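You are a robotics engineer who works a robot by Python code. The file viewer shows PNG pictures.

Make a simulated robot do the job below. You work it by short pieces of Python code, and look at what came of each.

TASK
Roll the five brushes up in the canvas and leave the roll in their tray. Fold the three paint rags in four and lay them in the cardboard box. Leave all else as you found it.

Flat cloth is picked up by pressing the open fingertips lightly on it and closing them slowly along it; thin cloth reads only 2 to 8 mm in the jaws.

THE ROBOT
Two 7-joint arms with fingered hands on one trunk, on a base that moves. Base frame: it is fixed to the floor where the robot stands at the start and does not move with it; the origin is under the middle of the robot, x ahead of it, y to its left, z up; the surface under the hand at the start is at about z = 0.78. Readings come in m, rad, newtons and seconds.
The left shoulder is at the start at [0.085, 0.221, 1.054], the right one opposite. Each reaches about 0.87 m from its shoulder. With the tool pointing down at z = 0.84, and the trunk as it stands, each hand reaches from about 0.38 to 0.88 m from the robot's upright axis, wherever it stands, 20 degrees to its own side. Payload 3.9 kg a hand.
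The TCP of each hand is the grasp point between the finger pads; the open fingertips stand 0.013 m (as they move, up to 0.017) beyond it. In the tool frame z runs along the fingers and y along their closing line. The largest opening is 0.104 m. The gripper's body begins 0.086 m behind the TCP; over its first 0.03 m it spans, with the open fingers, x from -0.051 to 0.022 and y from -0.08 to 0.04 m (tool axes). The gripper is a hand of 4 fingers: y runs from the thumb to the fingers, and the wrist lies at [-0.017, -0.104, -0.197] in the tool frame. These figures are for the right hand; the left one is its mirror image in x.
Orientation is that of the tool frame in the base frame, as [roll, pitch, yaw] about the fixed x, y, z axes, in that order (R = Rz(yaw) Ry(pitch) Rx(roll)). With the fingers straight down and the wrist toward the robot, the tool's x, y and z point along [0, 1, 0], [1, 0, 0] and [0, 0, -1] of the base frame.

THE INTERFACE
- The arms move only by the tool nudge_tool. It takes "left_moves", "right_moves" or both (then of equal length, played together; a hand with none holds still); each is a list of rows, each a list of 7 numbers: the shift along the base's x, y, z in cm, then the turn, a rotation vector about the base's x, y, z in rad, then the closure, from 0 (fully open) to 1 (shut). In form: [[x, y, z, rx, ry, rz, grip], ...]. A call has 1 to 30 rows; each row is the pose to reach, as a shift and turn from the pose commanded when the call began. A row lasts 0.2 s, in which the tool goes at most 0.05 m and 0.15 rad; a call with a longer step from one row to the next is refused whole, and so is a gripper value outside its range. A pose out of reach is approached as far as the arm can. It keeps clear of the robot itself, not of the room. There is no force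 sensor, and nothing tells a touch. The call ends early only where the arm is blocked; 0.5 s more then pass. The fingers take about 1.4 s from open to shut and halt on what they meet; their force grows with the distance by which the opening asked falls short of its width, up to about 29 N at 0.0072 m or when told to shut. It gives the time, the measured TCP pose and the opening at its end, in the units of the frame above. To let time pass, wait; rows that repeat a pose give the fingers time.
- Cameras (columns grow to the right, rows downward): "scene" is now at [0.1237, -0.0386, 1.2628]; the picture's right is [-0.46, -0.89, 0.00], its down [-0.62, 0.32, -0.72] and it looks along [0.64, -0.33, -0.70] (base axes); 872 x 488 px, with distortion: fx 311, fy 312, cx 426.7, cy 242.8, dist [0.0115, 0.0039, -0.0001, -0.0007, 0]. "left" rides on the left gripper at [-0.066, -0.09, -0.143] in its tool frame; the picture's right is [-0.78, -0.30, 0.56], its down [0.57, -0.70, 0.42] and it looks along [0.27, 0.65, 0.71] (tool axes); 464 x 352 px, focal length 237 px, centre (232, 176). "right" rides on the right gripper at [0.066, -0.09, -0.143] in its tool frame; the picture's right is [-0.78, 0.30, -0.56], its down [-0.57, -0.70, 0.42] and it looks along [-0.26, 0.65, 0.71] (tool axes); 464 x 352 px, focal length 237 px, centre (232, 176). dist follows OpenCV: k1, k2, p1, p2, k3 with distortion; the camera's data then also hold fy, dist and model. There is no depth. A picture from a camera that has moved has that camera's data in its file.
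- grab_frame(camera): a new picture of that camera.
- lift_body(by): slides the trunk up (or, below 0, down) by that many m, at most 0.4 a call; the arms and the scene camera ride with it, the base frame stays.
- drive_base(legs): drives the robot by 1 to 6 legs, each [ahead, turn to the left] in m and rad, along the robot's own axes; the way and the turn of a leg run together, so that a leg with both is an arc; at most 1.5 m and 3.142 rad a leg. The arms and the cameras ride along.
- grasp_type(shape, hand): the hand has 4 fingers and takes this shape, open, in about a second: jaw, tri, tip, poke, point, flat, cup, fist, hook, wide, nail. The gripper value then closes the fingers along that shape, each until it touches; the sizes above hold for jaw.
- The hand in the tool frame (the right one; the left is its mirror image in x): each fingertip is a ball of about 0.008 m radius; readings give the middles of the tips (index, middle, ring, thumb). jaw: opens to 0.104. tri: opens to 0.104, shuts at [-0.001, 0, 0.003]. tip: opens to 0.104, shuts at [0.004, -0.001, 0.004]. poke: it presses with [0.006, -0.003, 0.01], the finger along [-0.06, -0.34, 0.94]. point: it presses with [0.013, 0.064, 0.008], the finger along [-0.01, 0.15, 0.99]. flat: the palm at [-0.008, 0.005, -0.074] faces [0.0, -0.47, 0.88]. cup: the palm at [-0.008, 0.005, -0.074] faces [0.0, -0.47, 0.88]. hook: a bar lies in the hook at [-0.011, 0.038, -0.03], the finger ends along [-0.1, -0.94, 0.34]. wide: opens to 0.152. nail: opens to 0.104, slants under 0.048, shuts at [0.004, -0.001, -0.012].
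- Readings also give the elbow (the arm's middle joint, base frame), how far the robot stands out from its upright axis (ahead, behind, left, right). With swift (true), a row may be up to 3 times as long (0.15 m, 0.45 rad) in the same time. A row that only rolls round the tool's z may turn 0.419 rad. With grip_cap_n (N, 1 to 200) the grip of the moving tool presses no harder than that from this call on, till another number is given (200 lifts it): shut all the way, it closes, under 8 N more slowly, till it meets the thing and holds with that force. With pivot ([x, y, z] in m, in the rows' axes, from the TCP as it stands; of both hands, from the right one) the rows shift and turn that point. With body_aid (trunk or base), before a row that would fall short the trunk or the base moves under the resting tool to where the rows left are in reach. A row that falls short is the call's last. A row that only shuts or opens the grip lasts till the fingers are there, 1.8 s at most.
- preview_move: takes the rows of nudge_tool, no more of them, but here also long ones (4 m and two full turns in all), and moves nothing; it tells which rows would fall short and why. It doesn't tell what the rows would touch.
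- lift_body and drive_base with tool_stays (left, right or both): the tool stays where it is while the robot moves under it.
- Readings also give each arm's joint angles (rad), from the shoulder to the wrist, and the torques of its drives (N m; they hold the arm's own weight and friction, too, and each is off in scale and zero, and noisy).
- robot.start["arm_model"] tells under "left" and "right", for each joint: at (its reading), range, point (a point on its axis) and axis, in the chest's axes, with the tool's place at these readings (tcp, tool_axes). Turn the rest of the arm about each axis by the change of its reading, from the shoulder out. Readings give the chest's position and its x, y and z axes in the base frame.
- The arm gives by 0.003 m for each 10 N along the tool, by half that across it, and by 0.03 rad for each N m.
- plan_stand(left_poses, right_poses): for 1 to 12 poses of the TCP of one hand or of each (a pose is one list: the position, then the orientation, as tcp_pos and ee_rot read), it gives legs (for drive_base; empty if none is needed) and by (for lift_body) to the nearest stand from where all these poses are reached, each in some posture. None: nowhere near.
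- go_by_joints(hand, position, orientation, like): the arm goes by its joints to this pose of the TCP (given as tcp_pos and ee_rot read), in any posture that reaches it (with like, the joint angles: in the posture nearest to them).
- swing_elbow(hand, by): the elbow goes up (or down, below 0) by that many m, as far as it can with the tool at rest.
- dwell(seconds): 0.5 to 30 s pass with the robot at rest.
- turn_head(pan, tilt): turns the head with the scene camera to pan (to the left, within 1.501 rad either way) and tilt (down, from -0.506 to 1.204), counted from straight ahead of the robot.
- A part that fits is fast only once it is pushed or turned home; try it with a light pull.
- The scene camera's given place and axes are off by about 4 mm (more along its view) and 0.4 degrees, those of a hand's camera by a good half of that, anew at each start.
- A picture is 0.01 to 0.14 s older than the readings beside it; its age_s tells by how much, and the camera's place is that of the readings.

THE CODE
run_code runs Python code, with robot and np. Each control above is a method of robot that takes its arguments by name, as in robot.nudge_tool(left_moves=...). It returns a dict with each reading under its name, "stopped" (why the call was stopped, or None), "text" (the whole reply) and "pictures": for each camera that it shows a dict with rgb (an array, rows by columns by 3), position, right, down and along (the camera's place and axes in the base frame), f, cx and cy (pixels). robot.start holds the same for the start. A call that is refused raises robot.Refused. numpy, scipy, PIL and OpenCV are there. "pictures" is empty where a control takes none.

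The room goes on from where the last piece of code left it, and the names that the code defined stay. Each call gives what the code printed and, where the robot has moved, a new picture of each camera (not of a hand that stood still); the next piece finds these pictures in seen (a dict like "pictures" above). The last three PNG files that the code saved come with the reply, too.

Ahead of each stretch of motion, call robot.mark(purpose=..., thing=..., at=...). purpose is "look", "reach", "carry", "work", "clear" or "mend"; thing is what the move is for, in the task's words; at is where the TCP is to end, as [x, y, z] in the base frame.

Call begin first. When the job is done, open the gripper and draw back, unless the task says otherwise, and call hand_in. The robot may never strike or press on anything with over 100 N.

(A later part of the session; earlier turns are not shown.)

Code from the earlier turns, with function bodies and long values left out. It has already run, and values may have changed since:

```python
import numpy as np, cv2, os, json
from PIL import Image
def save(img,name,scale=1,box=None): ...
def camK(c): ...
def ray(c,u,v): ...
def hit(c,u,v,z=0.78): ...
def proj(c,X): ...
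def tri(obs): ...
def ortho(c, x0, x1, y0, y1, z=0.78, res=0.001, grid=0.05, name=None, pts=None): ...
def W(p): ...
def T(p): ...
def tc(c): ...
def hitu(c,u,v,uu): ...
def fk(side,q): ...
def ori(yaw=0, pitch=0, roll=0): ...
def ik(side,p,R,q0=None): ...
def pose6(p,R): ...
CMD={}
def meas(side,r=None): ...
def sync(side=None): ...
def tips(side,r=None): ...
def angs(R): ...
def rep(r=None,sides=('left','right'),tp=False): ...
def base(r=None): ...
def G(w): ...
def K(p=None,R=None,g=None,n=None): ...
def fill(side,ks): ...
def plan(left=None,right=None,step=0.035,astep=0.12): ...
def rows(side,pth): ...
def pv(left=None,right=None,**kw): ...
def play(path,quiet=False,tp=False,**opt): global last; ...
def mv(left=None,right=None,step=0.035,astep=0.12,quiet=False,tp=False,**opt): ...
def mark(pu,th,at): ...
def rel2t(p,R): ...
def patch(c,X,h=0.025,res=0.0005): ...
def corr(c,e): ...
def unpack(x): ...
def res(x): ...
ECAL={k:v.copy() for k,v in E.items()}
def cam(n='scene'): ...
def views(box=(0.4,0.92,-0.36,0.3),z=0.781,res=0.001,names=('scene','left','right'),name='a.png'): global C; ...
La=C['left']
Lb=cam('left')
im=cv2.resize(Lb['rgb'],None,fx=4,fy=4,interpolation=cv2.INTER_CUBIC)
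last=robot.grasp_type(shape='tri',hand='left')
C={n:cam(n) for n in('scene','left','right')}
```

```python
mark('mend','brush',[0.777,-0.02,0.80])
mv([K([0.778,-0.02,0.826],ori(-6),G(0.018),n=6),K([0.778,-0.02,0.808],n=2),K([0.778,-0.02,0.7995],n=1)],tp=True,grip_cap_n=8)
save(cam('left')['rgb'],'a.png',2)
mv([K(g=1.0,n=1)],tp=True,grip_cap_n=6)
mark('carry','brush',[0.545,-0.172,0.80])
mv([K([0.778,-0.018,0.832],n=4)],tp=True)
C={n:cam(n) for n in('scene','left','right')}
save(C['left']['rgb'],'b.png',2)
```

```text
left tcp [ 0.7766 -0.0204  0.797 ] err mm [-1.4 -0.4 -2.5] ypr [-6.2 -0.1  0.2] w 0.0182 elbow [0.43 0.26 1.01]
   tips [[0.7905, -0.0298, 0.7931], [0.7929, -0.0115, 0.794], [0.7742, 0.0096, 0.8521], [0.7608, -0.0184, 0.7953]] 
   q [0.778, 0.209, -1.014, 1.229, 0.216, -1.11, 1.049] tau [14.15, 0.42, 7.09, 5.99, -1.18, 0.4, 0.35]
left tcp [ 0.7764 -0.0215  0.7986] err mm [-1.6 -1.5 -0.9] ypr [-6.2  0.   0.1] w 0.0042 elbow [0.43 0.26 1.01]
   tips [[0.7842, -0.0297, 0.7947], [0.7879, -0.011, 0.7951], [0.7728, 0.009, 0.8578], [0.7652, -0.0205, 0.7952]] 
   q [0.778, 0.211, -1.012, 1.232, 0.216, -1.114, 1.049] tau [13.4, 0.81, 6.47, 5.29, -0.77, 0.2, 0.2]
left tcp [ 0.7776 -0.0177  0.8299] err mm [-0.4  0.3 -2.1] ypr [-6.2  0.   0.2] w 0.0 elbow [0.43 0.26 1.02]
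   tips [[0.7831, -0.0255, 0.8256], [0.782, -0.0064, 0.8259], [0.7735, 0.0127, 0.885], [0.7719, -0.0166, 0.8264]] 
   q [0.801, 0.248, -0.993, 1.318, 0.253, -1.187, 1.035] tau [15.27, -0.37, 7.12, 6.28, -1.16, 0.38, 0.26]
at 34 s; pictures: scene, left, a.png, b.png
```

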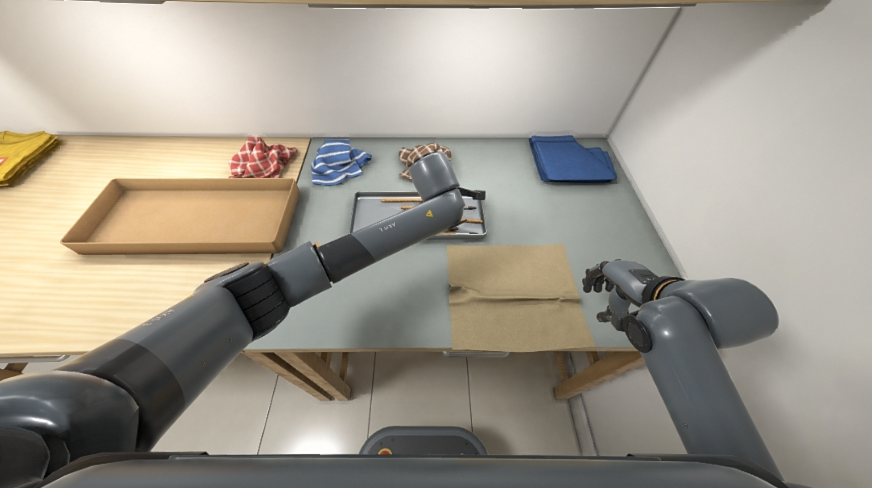

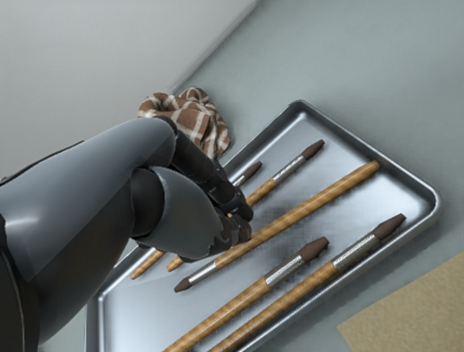

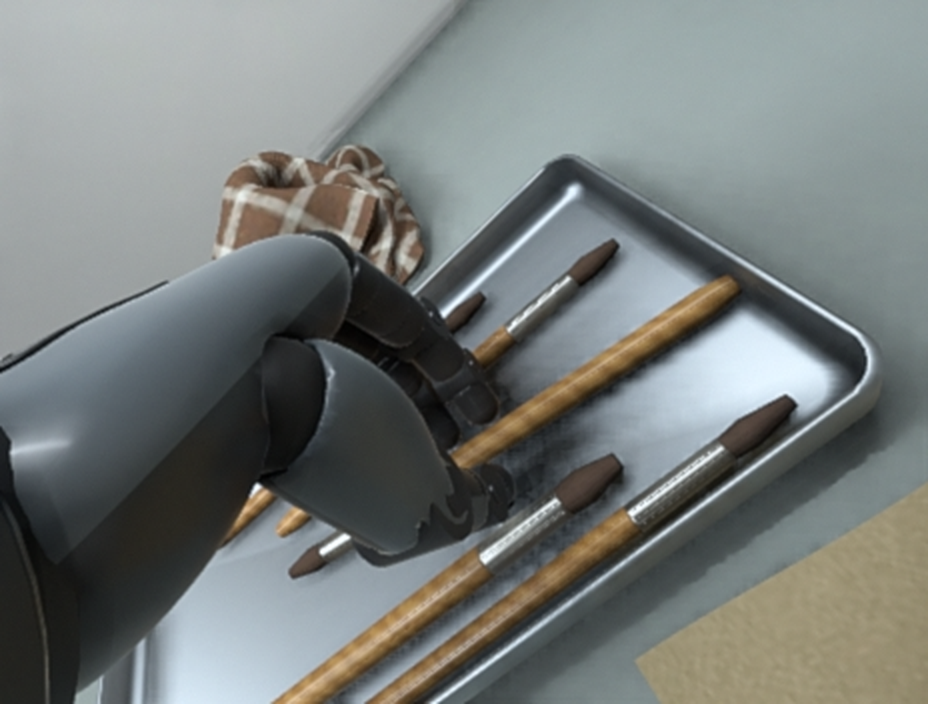

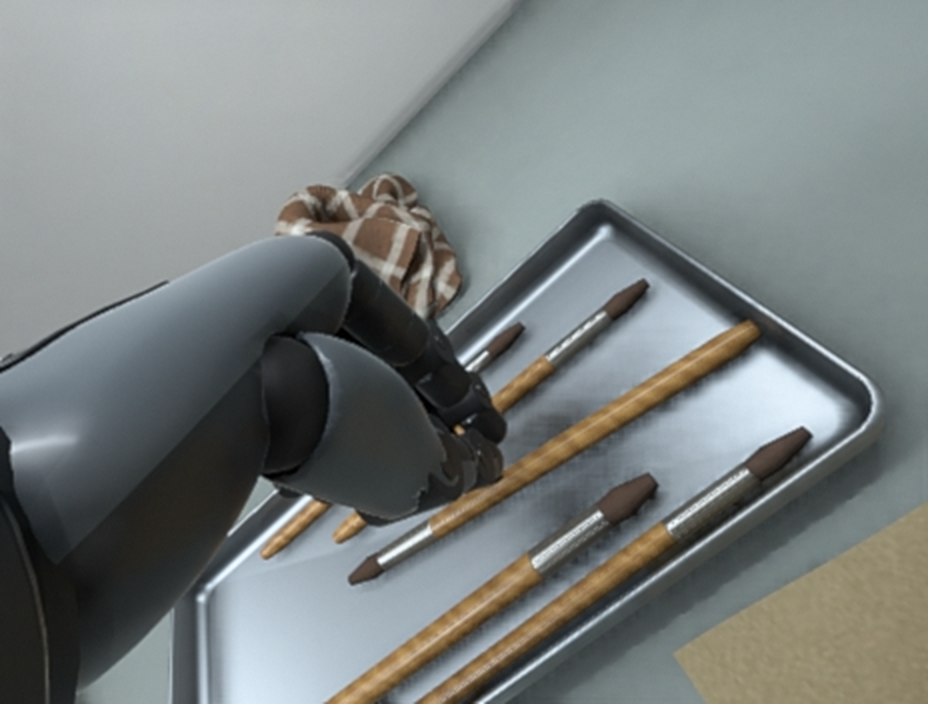

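```python
def down(side,zs,thr=1.2,verbose=True):
    for z in zs:
        p=CMD[side][0].copy();p[2]=z
        mv(**{side:[K(p,n=1)]},quiet=True)
        e=(meas(side)[0][2]-z)*1000
        if verbose: print('z',round(z,4),'dz %.1f'%e,tips(side)[:,2],last[side+'_joint torques'])
        if e>thr: return z
im=[ortho(C[n],0.68,0.88,-0.16,0.2,z=0.787,res=0.0005,grid=0.02) for n in('scene','left')]
save(np.hstack(im),'a.png')
for n,a,b in(('b3 bristle',(350/2,580/2),None),('b3 end',(757/2,328/2),None),('b4 tip',(657/2,482/2),None)):
    print(n,hit(C['left'],a[0],a[1],0.787))
```

```text
b3 bristle [0.7901 0.0871 0.787 ]
b3 end [ 0.7664 -0.1259  0.787 ]
b4 tip [ 0.7427 -0.0615  0.787 ]
at 34 s; pictures: a.png
```

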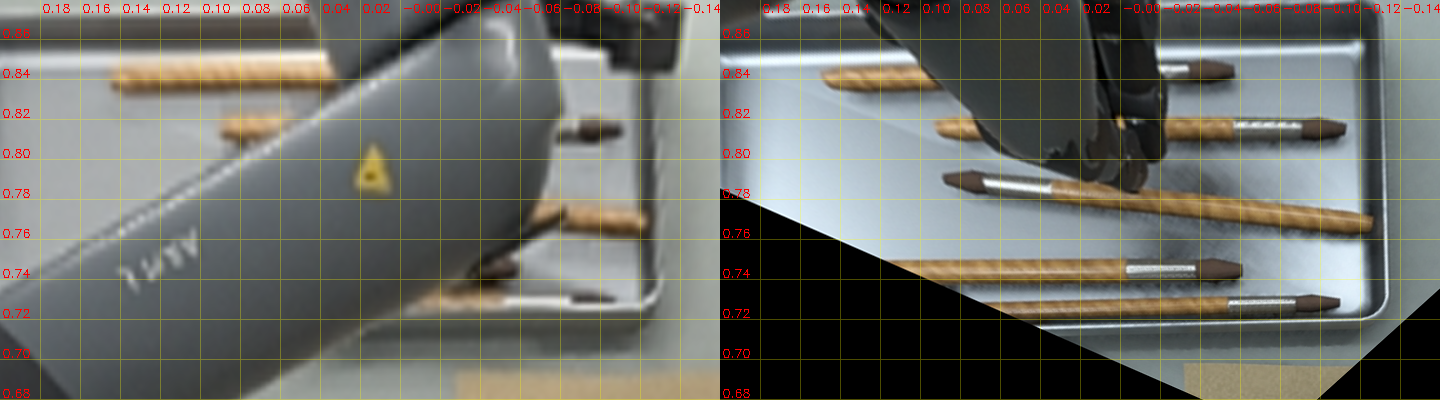

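```python
mark('mend','brush',[0.781,-0.018,0.793])
mv([K([0.781,-0.018,0.822],g=G(0.019),n=2),K([0.781,-0.018,0.805],n=2),K([0.781,-0.018,0.796],n=1)],tp=True,grip_cap_n=8)
zc=down('left',[0.7935,0.7915,0.7895])
mv([K(g=1.0,n=1)],tp=True,grip_cap_n=6)
mark('carry','brush',[0.545,-0.172,0.80])
mv([K([0.78,-0.015,0.826],n=4)],tp=True)
C={n:cam(n) for n in('scene','left','right')}
save(C['left']['rgb'],'b.png',2)
```

```text
left tcp [ 0.78   -0.0178  0.7965] err mm [-1.   0.2  0.5] ypr [-6.   0.2  0.2] w 0.0193 elbow [0.43 0.25 1.02]
   tips [[0.7953, -0.0282, 0.7931], [0.7973, -0.0089, 0.7928], [0.7764, 0.0125, 0.8505], [0.7625, -0.0162, 0.7934]] 
   q [0.787, 0.211, -1.019, 1.213, 0.223, -1.098, 1.051] tau [12.82, 0.0, 5.52, 3.96, -0.72, 0.37, 0.26]
z 0.7935 dz 2.8 [0.7929 0.7926 0.8503 0.7932] [11.23, 0.56, 4.48, 3.6, -0.02, 0.14, 0.16]
left tcp [ 0.779  -0.0195  0.7977] err mm [-2.  -1.5  4.2] ypr [-6.2 -0.1  0. ] w 0.0042 elbow [0.43 0.25 1.01]
   tips [[0.786, -0.0275, 0.7936], [0.7885, -0.0098, 0.7954], [0.7753, 0.0108, 0.8536], [0.764, -0.0177, 0.7955]] 
   q [0.787, 0.209, -1.018, 1.213, 0.23, -1.098, 1.045] tau [10.7, 1.44, 5.11, 3.16, -0.67, 0.22, 0.14]
left tcp [ 0.7789 -0.0154  0.8236] err mm [-1.1 -0.4 -2.4] ypr [-6.1  0.   0.1] w 0.0 elbow [0.43 0.26 1.02]
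   tips [[0.7834, -0.0233, 0.8197], [0.7841, -0.0045, 0.8194], [0.7754, 0.0148, 0.8777], [0.7726, -0.015, 0.821]] 
   q [0.792, 0.241, -0.981, 1.302, 0.246, -1.173, 1.023] tau [15.01, -0.35, 7.0, 5.43, -1.06, 0.56, 0.28]
at 39 s; pictures: scene, left, b.png
```

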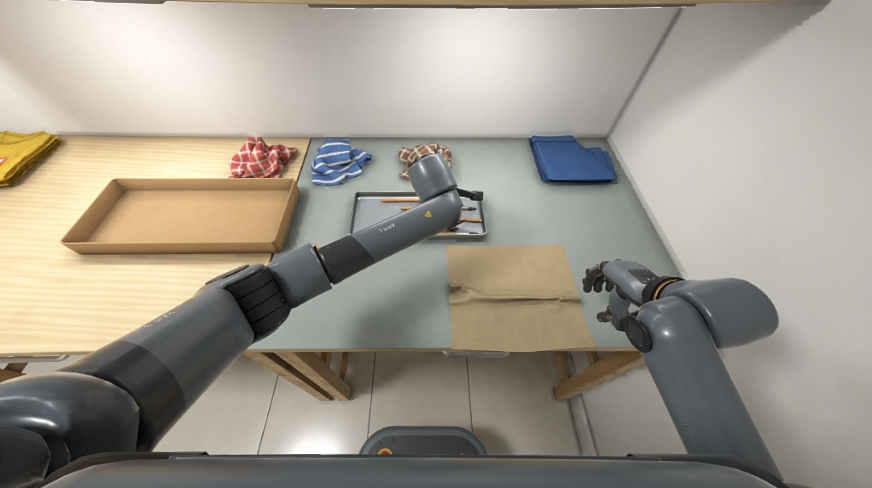

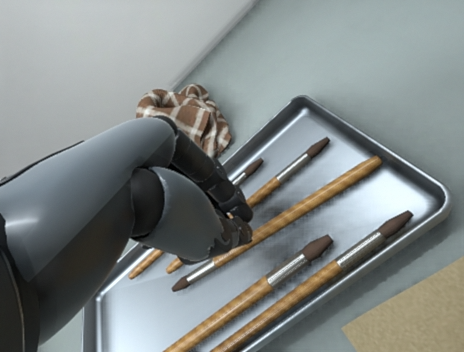

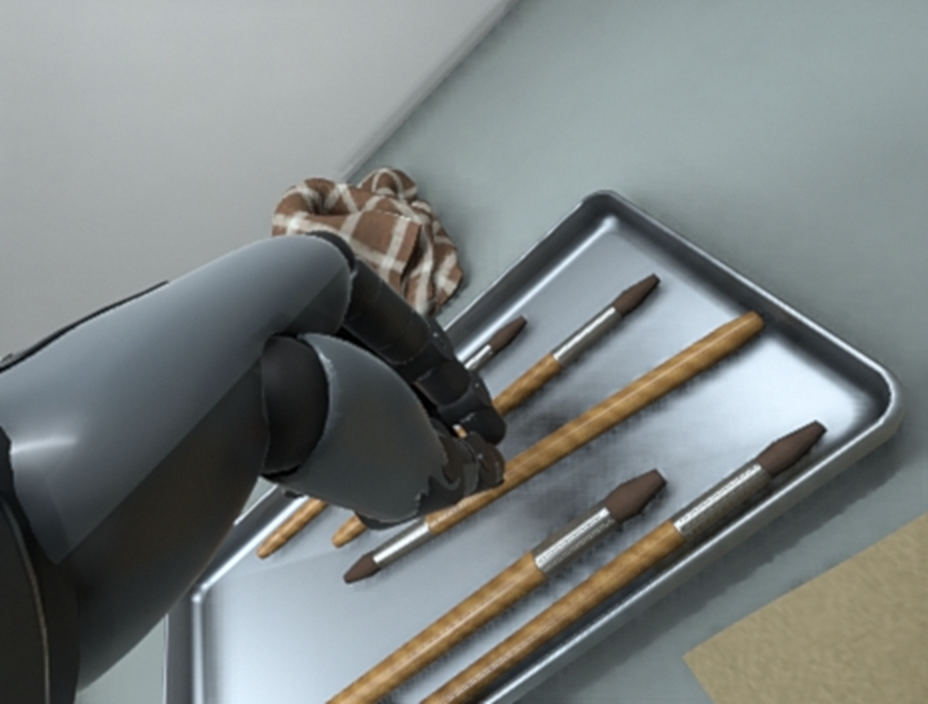

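```python
def zoom(c,box,s=8,gam=0.6):
    im=c['rgb'][box[1]:box[3],box[0]:box[2]].astype(float)/255
    return (cv2.resize(im**gam,None,fx=s,fy=s,interpolation=cv2.INTER_CUBIC).clip(0,1)*255).astype(np.uint8)
save(np.hstack([zoom(La,(185,140,275,310),6),zoom(Lb,(185,140,275,310),6),zoom(C['left'],(185,140,275,310),6)]),'a.png')
print(sorted(os.listdir('pics'))[-12:])
def hitv(c,u,v,vv):
    p,r=ray(c,u,v); return p+r*(vv-p[1])/r[1]
```

```text
['077_scene.json', '077_scene.png', '078_left.json', '078_left.png', '079_right.json', '079_right.png', '080_left.json', '080_left.png', '080_right.json', '080_right.png', '080_scene.json', '080_scene.png']
at 39 s; pictures: a.png
```

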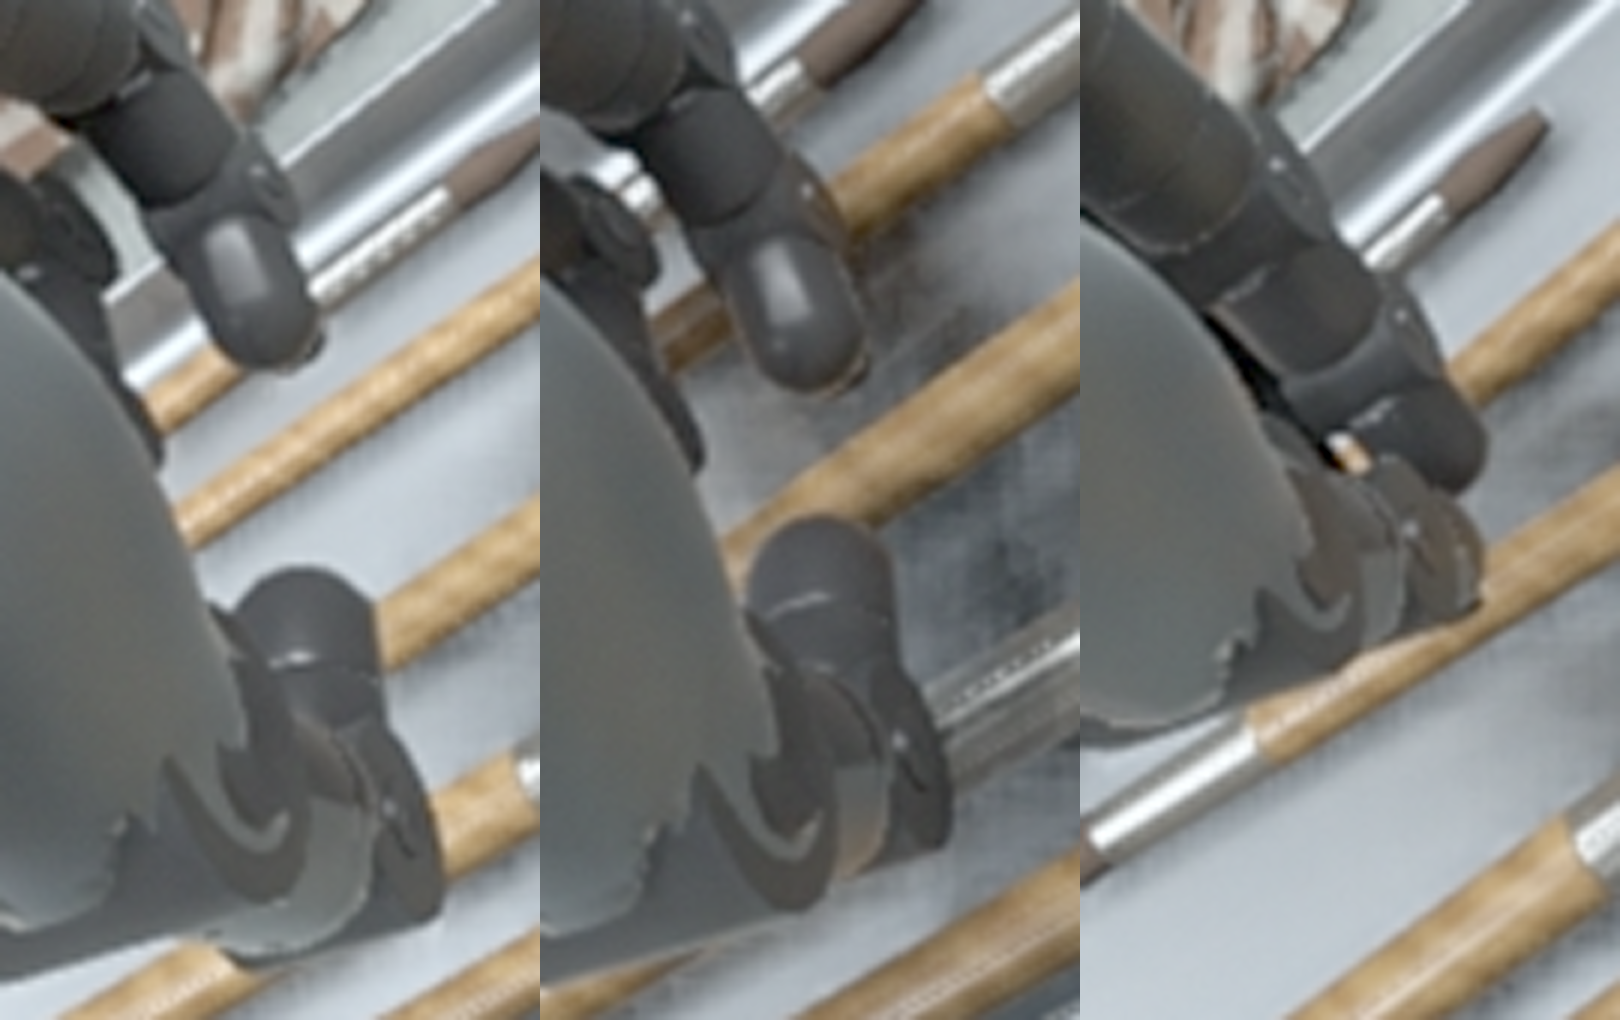

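```python
print('b3',hit(C['left'],345/2,580/2,0.7895),hit(C['left'],763/2,318/2,0.7895))
def gap(side):
    f=np.array(last[side+'_fingertips']);return (f[:3,1]-f[3,1]-0.016).round(4)
mark('mend','brush',[0.779,-0.016,0.795])
mv([K([0.779,-0.016,0.818],g=G(0.019),n=2),K([0.779,-0.016,0.803],n=2),K([0.779,-0.016,0.7955],n=1)],tp=True,grip_cap_n=200)
print(gap('left'))
mv([K(g=G(0.0065),n=1)],tp=True,grip_cap_n=2)
print(gap('left'))
save(cam('left')['rgb'],'a.png',2)
mv([K([0.779,-0.014,0.806],n=3)],tp=True)
print(gap('left'))
C={n:cam(n) for n in('scene','left','right')}
save(C['left']['rgb'],'b.png',2)
```

```text
b3 [0.7889 0.0858 0.7895] [ 0.7663 -0.1251  0.7895]
left tcp [ 0.778  -0.0165  0.7975] err mm [-1.  -0.5  2. ] ypr [-6.1  0.1  0.1] w 0.0178 elbow [0.43 0.26 1.01]
   tips [[0.7942, -0.0263, 0.7932], [0.7954, -0.0076, 0.7927], [0.7745, 0.0136, 0.8516], [0.7601, -0.0148, 0.795]] 
   q [0.773, 0.213, -1.007, 1.227, 0.213, -1.105, 1.042] tau [11.47, 0.32, 5.52, 4.55, -0.5, 0.38, 0.23]
[ 0.0191  0.0183 -0.0046]
left tcp [ 0.7774 -0.0164  0.7973] err mm [-1.6 -0.4  1.8] ypr [-6.1 -0.1  0.1] w 0.009 elbow [0.43 0.26 1.01]
   tips [[0.7892, -0.0251, 0.7934], [0.7909, -0.0066, 0.7931], [0.7753, 0.0137, 0.8542], [0.7649, -0.015, 0.7944]] 
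   q [0.773, 0.213, -1.005, 1.227, 0.218, -1.105, 1.038] tau [12.5, 0.46, 5.92, 4.39, -0.79, 0.32, 0.17]
[ 0.0092  0.009  -0.0088]
left tcp [ 0.7788 -0.0132  0.8049] err mm [-0.2  0.8 -1.1] ypr [-6.1 -0.1  0.1] w 0.0077 elbow [0.43 0.26 1.02]
   tips [[0.7887, -0.0225, 0.8012], [0.7913, -0.0036, 0.8017], [0.7753, 0.0171, 0.8594], [0.7677, -0.0119, 0.8018]] 
   q [0.784, 0.236, -1.012, 1.258, 0.236, -1.122, 1.044] tau [15.46, 0.05, 7.29, 5.77, -1.0, 0.53, 0.18]
[ 0.006   0.0065 -0.0117]
at 42 s; pictures: scene, left, a.png, b.png
```

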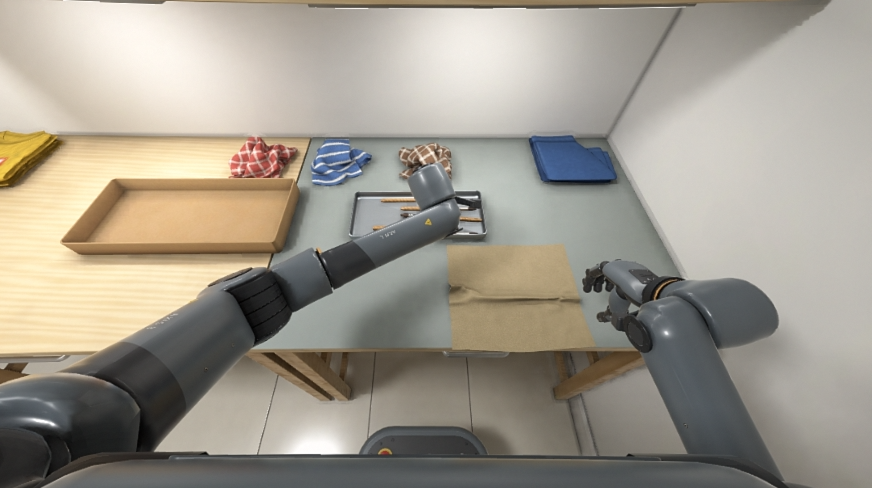

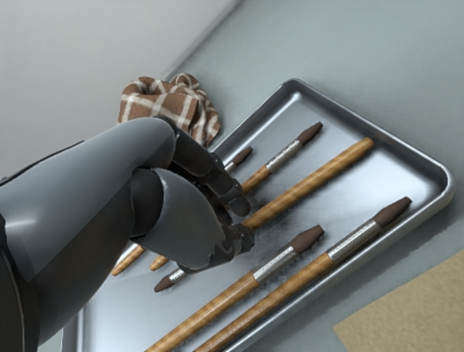

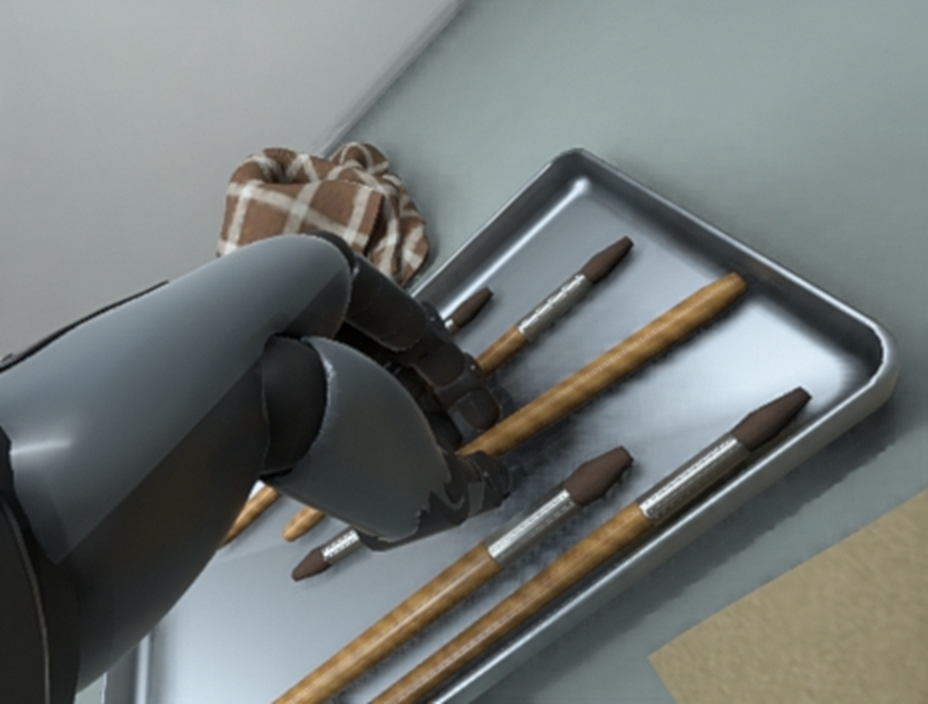

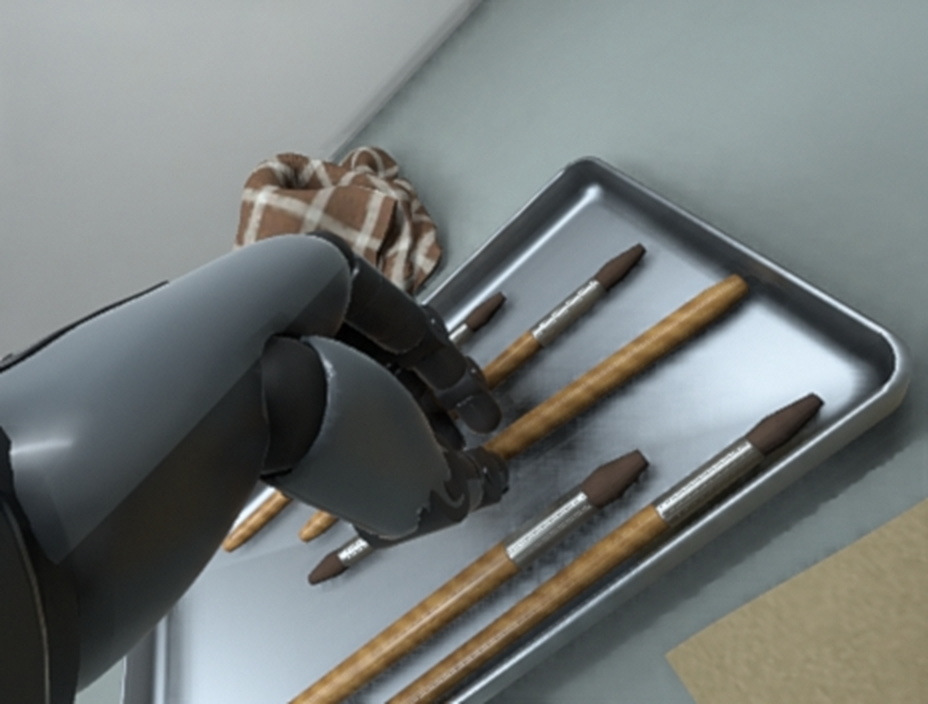

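```python
import glob
def loadpic(path):
    j=json.load(open(path.replace('.png','.json')));return j
fs=sorted(glob.glob('pics/*_left.png'))[-4:];print(fs);print(loadpic(fs[-1]))
def oldcam(path,n):
    j=loadpic(path);j={k:(np.array(v) if isinstance(v,list) else v) for k,v in j.items()}
    j['rgb']=np.array(Image.open(path).convert('RGB'));return corr(tc(j),ECAL[n])
try:
    ims=[ortho(oldcam(f,'left'),0.72,0.86,-0.15,0.11,z=0.7895,res=0.0004,grid=0.02) for f in fs[-4:]]
    save(np.vstack([np.hstack(ims[:2]),np.hstack(ims[2:])]),'a.png')
except Exception as e: print(e)
```

```text
['pics/080_left.png', 'pics/083_left.png', 'pics/086_left.png', 'pics/088_left.png']
{'position': [0.6508, -0.2206, 0.9473], 'right': [-0.5323, -0.6365, -0.5581], 'down': [-0.4779, 0.7701, -0.4225], 'along': [0.6988, 0.0419, -0.7141], 'f': 236.7, 'cx': 232.0, 'cy': 176.0, 'age_s': 0.016}
at 42 s; pictures: a.png
```

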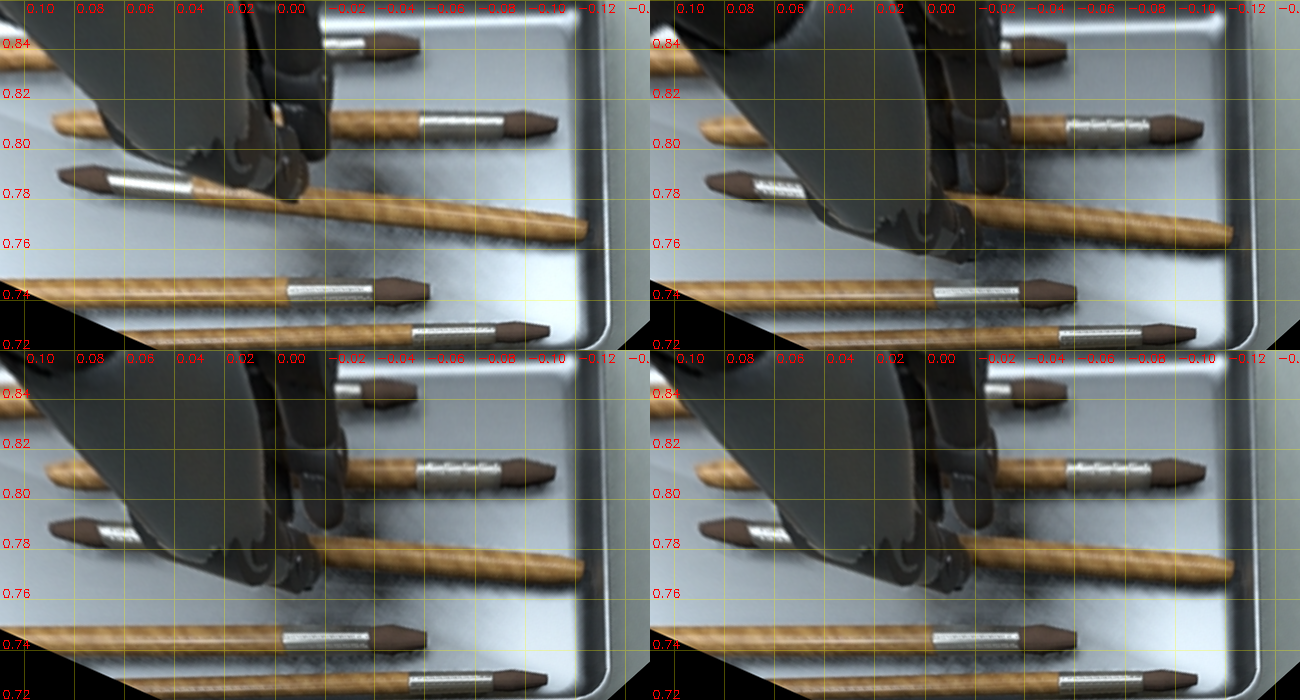

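```python
save(np.hstack([ortho(C[n],0.70,0.88,-0.15,0.02,z=0.7895,res=0.0004,grid=0.02) for n in('scene','left','right')]),'a.png')
save(C['right']['rgb'],'b.png',5,(60,0,220,80))
```

```text
at 42 s; pictures: a.png, b.png
```

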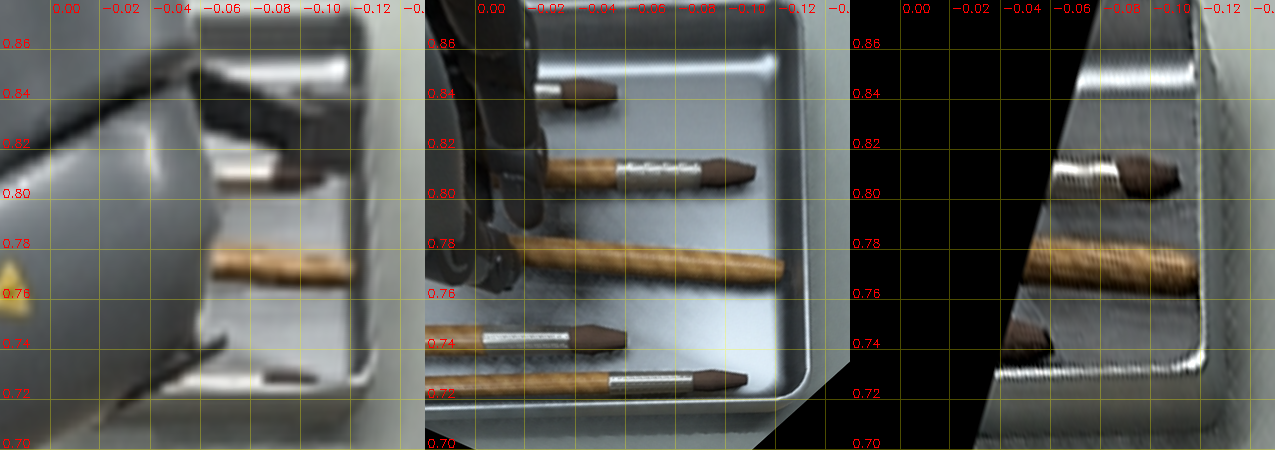

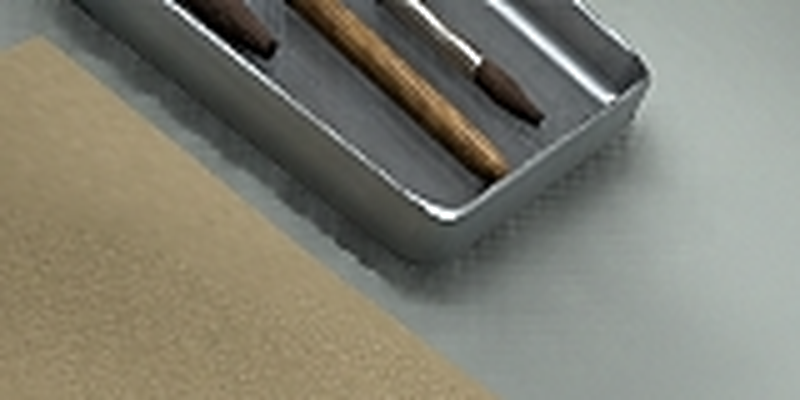

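```python
mark('mend','brush',[0.781,-0.012,0.786])
mv([K([0.779,-0.012,0.836],ori(4),G(0.03),n=3)],quiet=True,grip_cap_n=200)
last=robot.grasp_type(shape='nail',hand='left');CMD['left'][2]=0.
mv([K([0.781,-0.012,0.815],g=G(0.019),n=6),K(n=1),K([0.781,-0.012,0.797],n=2),K([0.781,-0.012,0.7895],n=1)],tp=True)
print(gap('left'))
save(cam('left')['rgb'],'a.png',2)
zc=down('left',[0.7875,0.786,0.7845,0.783],thr=0.0)
```

```text
left tcp [ 0.7799 -0.0113  0.7885] err mm [-1.1  0.7 -1. ] ypr [4.  0.1 0.1] w 0.0179 elbow [0.43 0.24 1.01]
   tips [[0.7943, -0.0188, 0.8016], [0.7764, -0.0007, 0.8355], [0.772, 0.018, 0.8428], [0.7635, -0.0137, 0.8022]] 
   q [0.775, 0.162, -1.004, 1.161, 0.14, -1.175, 1.208] tau [13.79, -0.84, 6.44, 6.66, -1.2, 0.45, 0.23]
[ 0.0144 -0.0022 -0.0052]
z 0.7875 dz -1.8 [0.7977 0.8309 0.8398 0.7988] [14.13, -0.99, 6.08, 5.34, -1.16, 0.33, 0.24]
z 0.786 dz -0.6 [0.7974 0.8306 0.8395 0.7985] [12.44, -1.26, 6.0, 5.0, -0.87, 0.34, 0.22]
z 0.7845 dz 1.5 [0.7981 0.8312 0.8401 0.7994] [12.45, -0.37, 5.0, 4.39, -0.36, 0.14, 0.13]
at 48 s; pictures: scene, left, a.png
```

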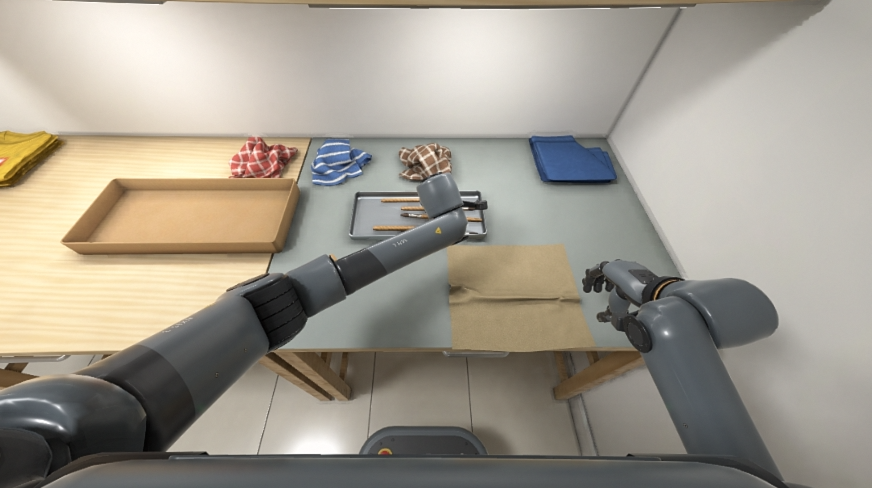

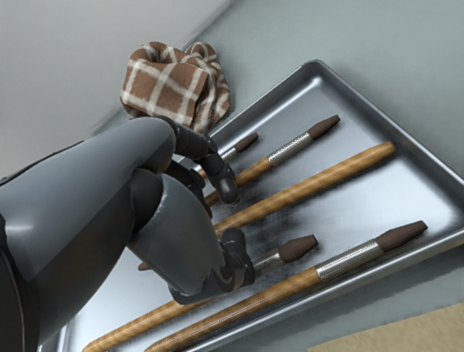

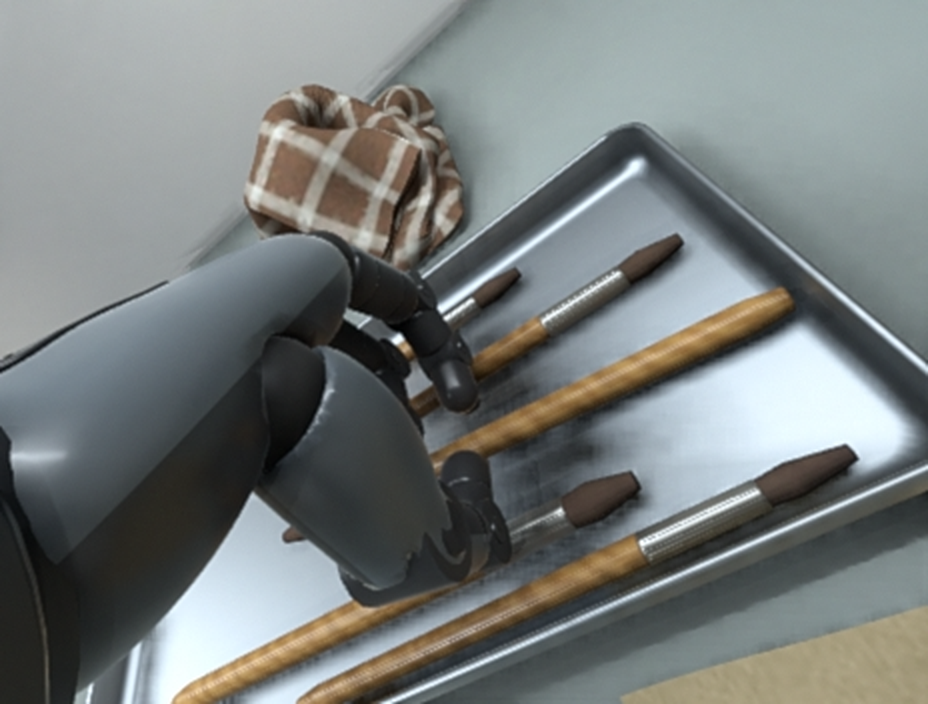

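```python
mv([K([0.781,-0.012,0.7862],g=1.0,n=1),K(n=3)],tp=True,grip_cap_n=5)
print(gap('left'),last['time'])
Ca={n:cam(n) for n in('left','right')}
last=robot.dwell(seconds=0.5);rep(sides=['left'],tp=True);print(gap('left'),last['time'])
C={n:cam(n) for n in('scene','left','right')}
save(np.hstack([zoom(Ca['left'],(165,140,295,310),5),zoom(C['left'],(165,140,295,310),5)]),'b.png')
save(np.hstack([ortho(C[n],0.70,0.88,-0.15,0.12,z=0.7895,res=0.0005,grid=0.02) for n in('scene','left','right')]),'a.png')
```

```text
left tcp [ 0.7807 -0.0125  0.7881] err mm [-0.3 -0.5  1.9] ypr [ 4.1  0.1 -0.2] w 0.0044 elbow [0.43 0.24 1.01]
   tips [[0.7873, -0.0206, 0.8009], [0.7766, -0.0018, 0.8369], [0.7717, 0.017, 0.8453], [0.7674, -0.0135, 0.8011]] 
   q [0.775, 0.157, -1.005, 1.148, 0.134, -1.166, 1.211] tau [12.07, -0.02, 5.45, 5.28, -0.62, 0.25, 0.28]
[ 0.0034 -0.0059 -0.0094] 49.6
left tcp [ 0.7804 -0.0124  0.7881] err mm [-0.6 -0.4  1.9] ypr [ 4.1  0.1 -0.2] w 0.0043 elbow [0.43 0.24 1.01]
   tips [[0.7871, -0.0205, 0.8009], [0.7772, -0.0012, 0.8411], [0.7725, 0.0173, 0.849], [0.7671, -0.0134, 0.8011]] 
   q [0.775, 0.157, -1.005, 1.148, 0.136, -1.166, 1.21] tau [12.4, -1.18, 5.54, 4.95, -0.67, 0.16, 0.21]
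[ 0.0034 -0.005  -0.0083] 50.1
at 50 s; pictures: scene, left, b.png, a.png
```

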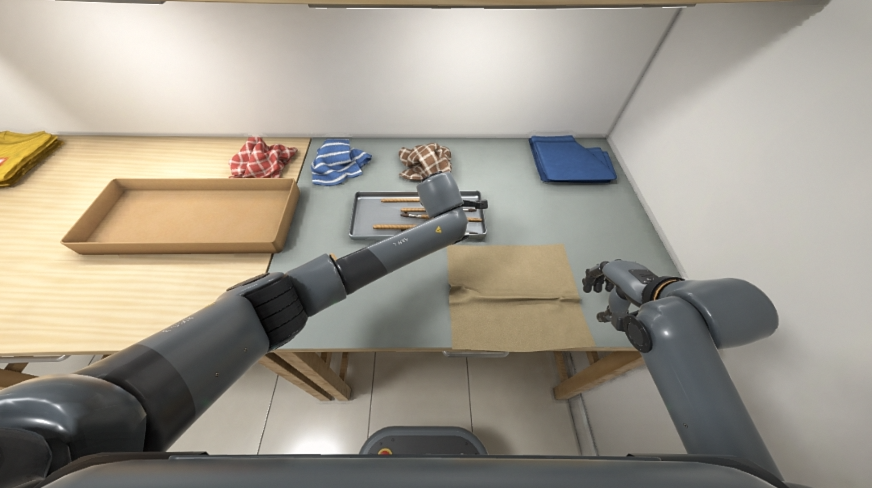

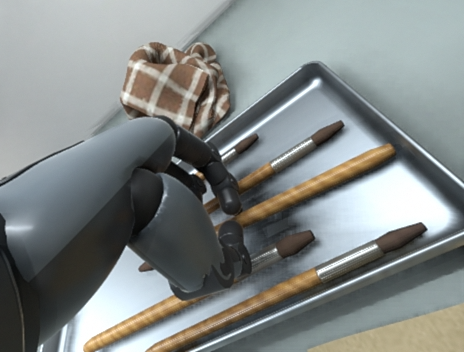

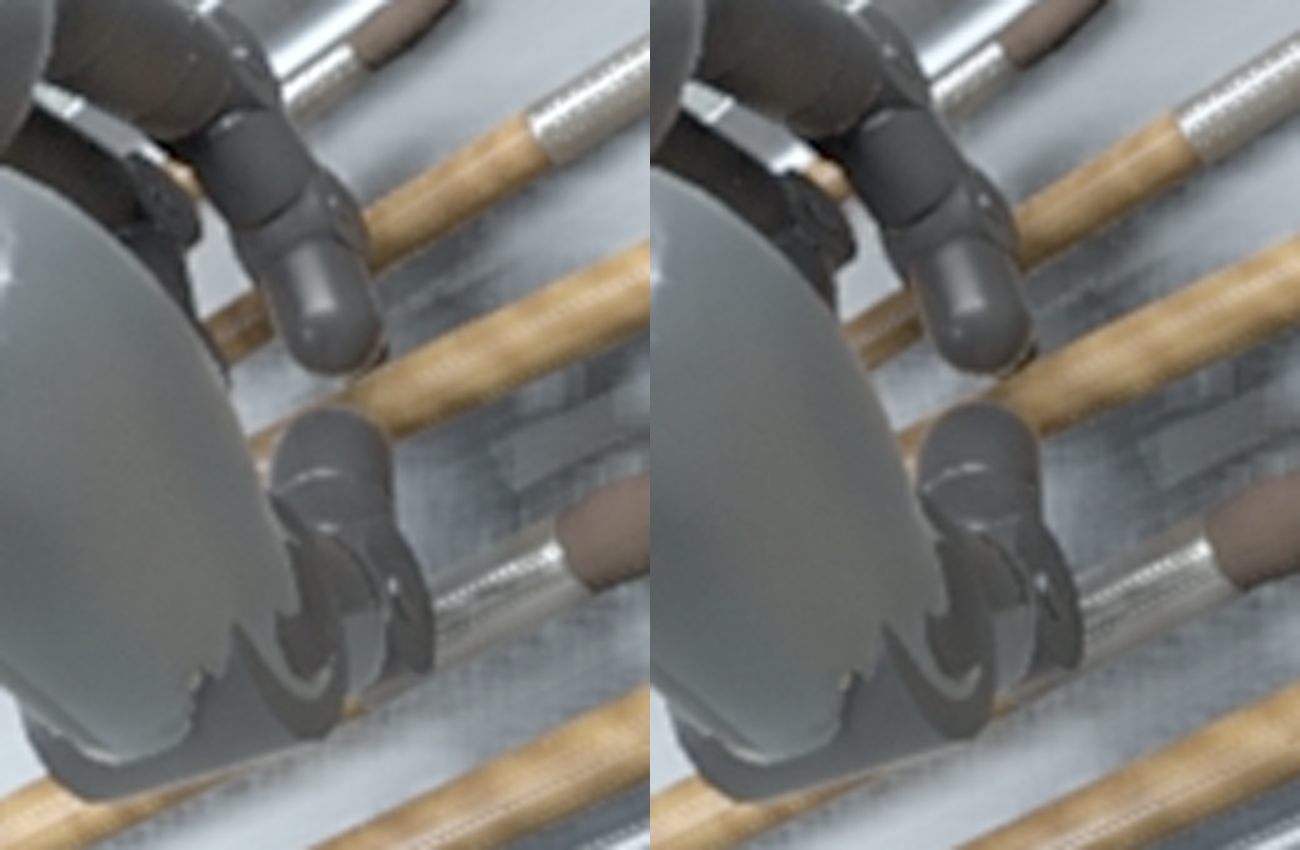

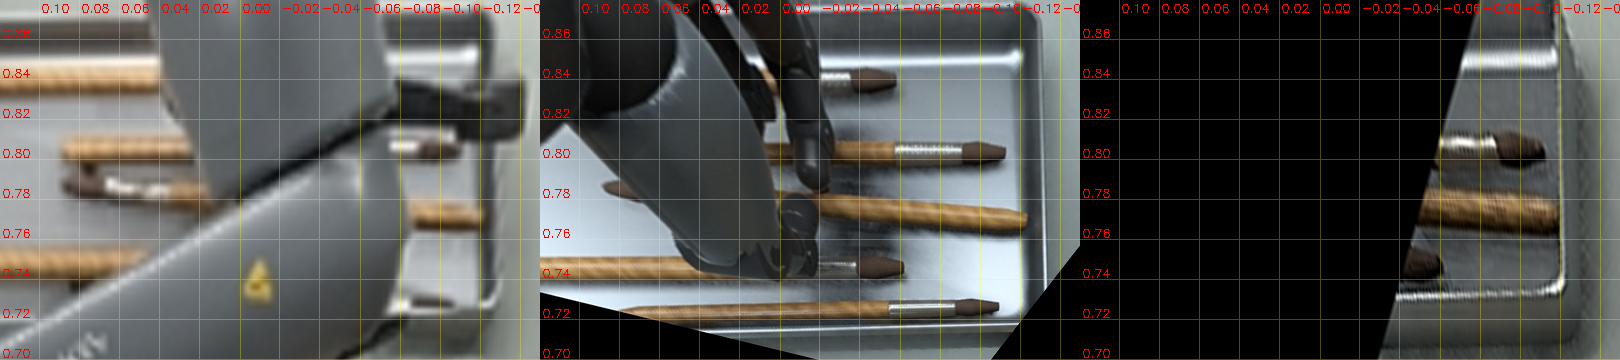

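```python
mark('mend','brush',[0.779,-0.012,0.797])
mv([K([0.781,-0.012,0.80],g=G(0.014),n=2),K([0.779,-0.012,0.838],ori(-4,2.5),G(0.03),n=2)],quiet=True,grip_cap_n=200)
last=robot.grasp_type(shape='tri',hand='left');CMD['left'][2]=0.
mv([K([0.779,-0.012,0.825],g=G(0.015),n=6),K(n=1)],tp=True)
print(gap('left'))
C={n:cam(n) for n in('scene','left','right')}
save(np.hstack([ortho(C[n],0.70,0.88,-0.15,0.17,z=0.7895,res=0.0005,grid=0.02) for n in('scene','left')]),'a.png')
```

```text
left tcp [ 0.7782 -0.0115  0.8224] err mm [-0.8  0.5 -2.6] ypr [-4.3  2.6  0.2] w 0.0156 elbow [0.43 0.27 1.01]
   tips [[0.7921, -0.0208, 0.8195], [0.7936, -0.002, 0.8202], [0.7718, 0.0189, 0.8758], [0.7624, -0.0101, 0.8185]] 
   q [0.766, 0.253, -0.998, 1.326, 0.173, -1.164, 1.091] tau [14.27, 0.01, 6.83, 5.73, -1.15, 0.44, 0.23]
[ 0.0144  0.0146 -0.0062]
at 54 s; pictures: scene, left, a.png
```

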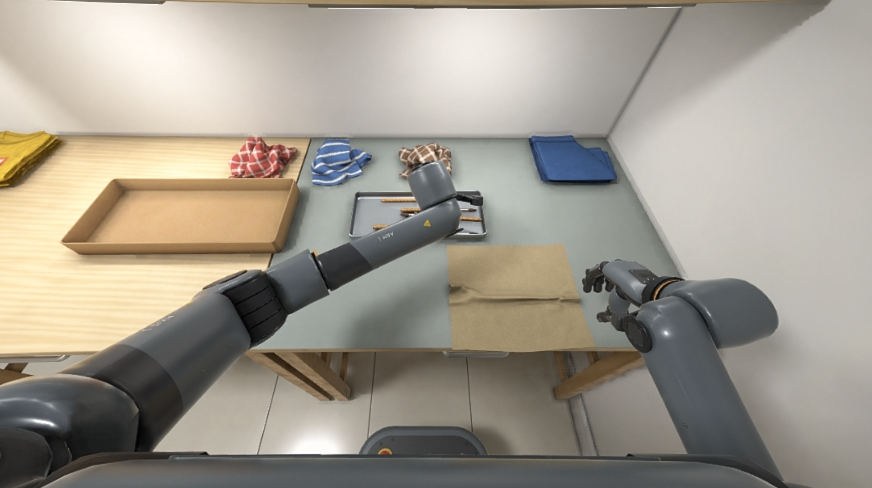

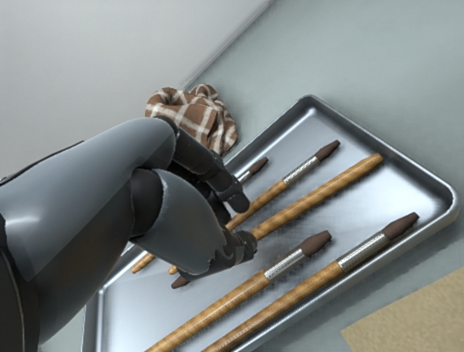

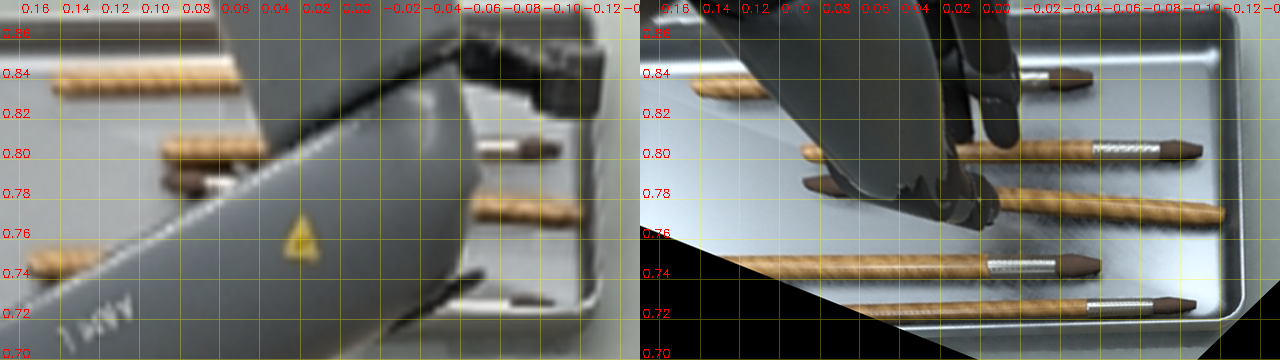

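```python
mv([K([0.779,-0.012,0.806],n=2),K([0.779,-0.012,0.7995],n=2)],tp=True)
def settle(side,ztip,zs):
    for z in zs:
        if tips(side)[[0,1,3],2].mean()<ztip: break
        p=CMD[side][0].copy();p[2]=z
        mv(**{side:[K(p,n=1)]},quiet=True)
        print('z',z,'dz %.1f'%((meas(side)[0][2]-z)*1000),tips(side)[:,2],last[side+'_joint torques'])
settle('left',0.7937,[0.7983,0.7972,0.796])
t0=last['time']
mv([K(g=1.0,n=1)],tp=True,grip_cap_n=2);print(gap('left'),last['time']-t0)
mark('carry','brush',[0.545,-0.172,0.80])
mv([K([0.779,-0.010,0.822],n=3)],tp=True);print(gap('left'),last['time']-t0)
C={n:cam(n) for n in('scene','left','right')}
save(C['left']['rgb'],'b.png',2)
```

```text
left tcp [ 0.7779 -0.012   0.7992] err mm [-1.1  0.  -0.3] ypr [-4.   2.7  0.2] w 0.0136 elbow [0.43 0.26 1.01]
   tips [[0.7924, -0.0213, 0.7956], [0.7926, -0.0027, 0.7969], [0.7713, 0.0184, 0.8525], [0.7621, -0.0106, 0.7952]] 
   q [0.749, 0.232, -1.019, 1.264, 0.145, -1.103, 1.11] tau [13.31, -0.31, 6.01, 5.25, -0.95, 0.43, 0.28]
z 0.7983 dz 0.8 [0.7955 0.7968 0.8524 0.7951] [12.48, -0.22, 6.12, 4.78, -0.68, 0.48, 0.24]
z 0.7972 dz 0.9 [0.7946 0.7959 0.8514 0.7947] [12.07, 0.12, 5.37, 4.57, -0.67, 0.47, 0.2]
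z 0.796 dz 2.5 [0.795  0.7954 0.8518 0.7947] [12.23, 0.66, 5.75, 3.96, -0.48, 0.39, 0.28]
left tcp [ 0.7783 -0.0133  0.7982] err mm [-0.7 -1.3  2.2] ypr [-4.3  2.5 -0.1] w 0.0039 elbow [0.42 0.26 1.01]
   tips [[0.7877, -0.022, 0.7944], [0.7902, -0.0038, 0.7945], [0.7711, 0.0173, 0.8541], [0.7661, -0.0123, 0.7951]] 
   q [0.749, 0.23, -1.019, 1.258, 0.147, -1.1, 1.11] tau [11.61, 0.88, 6.21, 4.24, -0.6, 0.28, 0.25]
[ 0.0063  0.0074 -0.0106] 1.1000000000000014
left tcp [ 0.7775 -0.0103  0.8206] err mm [-1.5 -0.3 -1.4] ypr [-4.1  2.7  0. ] w 0.0 elbow [0.43 0.27 1.01]
   tips [[0.7833, -0.0184, 0.817], [0.7838, 0.0003, 0.8165], [0.7702, 0.0204, 0.875], [0.7702, -0.01, 0.8175]] 
   q [0.766, 0.264, -1.011, 1.33, 0.176, -1.155, 1.103] tau [14.31, -0.58, 7.6, 5.7, -1.12, 0.45, 0.18]
[-0.0024 -0.0033 -0.0155] 2.200000000000003
at 59 s; pictures: scene, left, b.png
```

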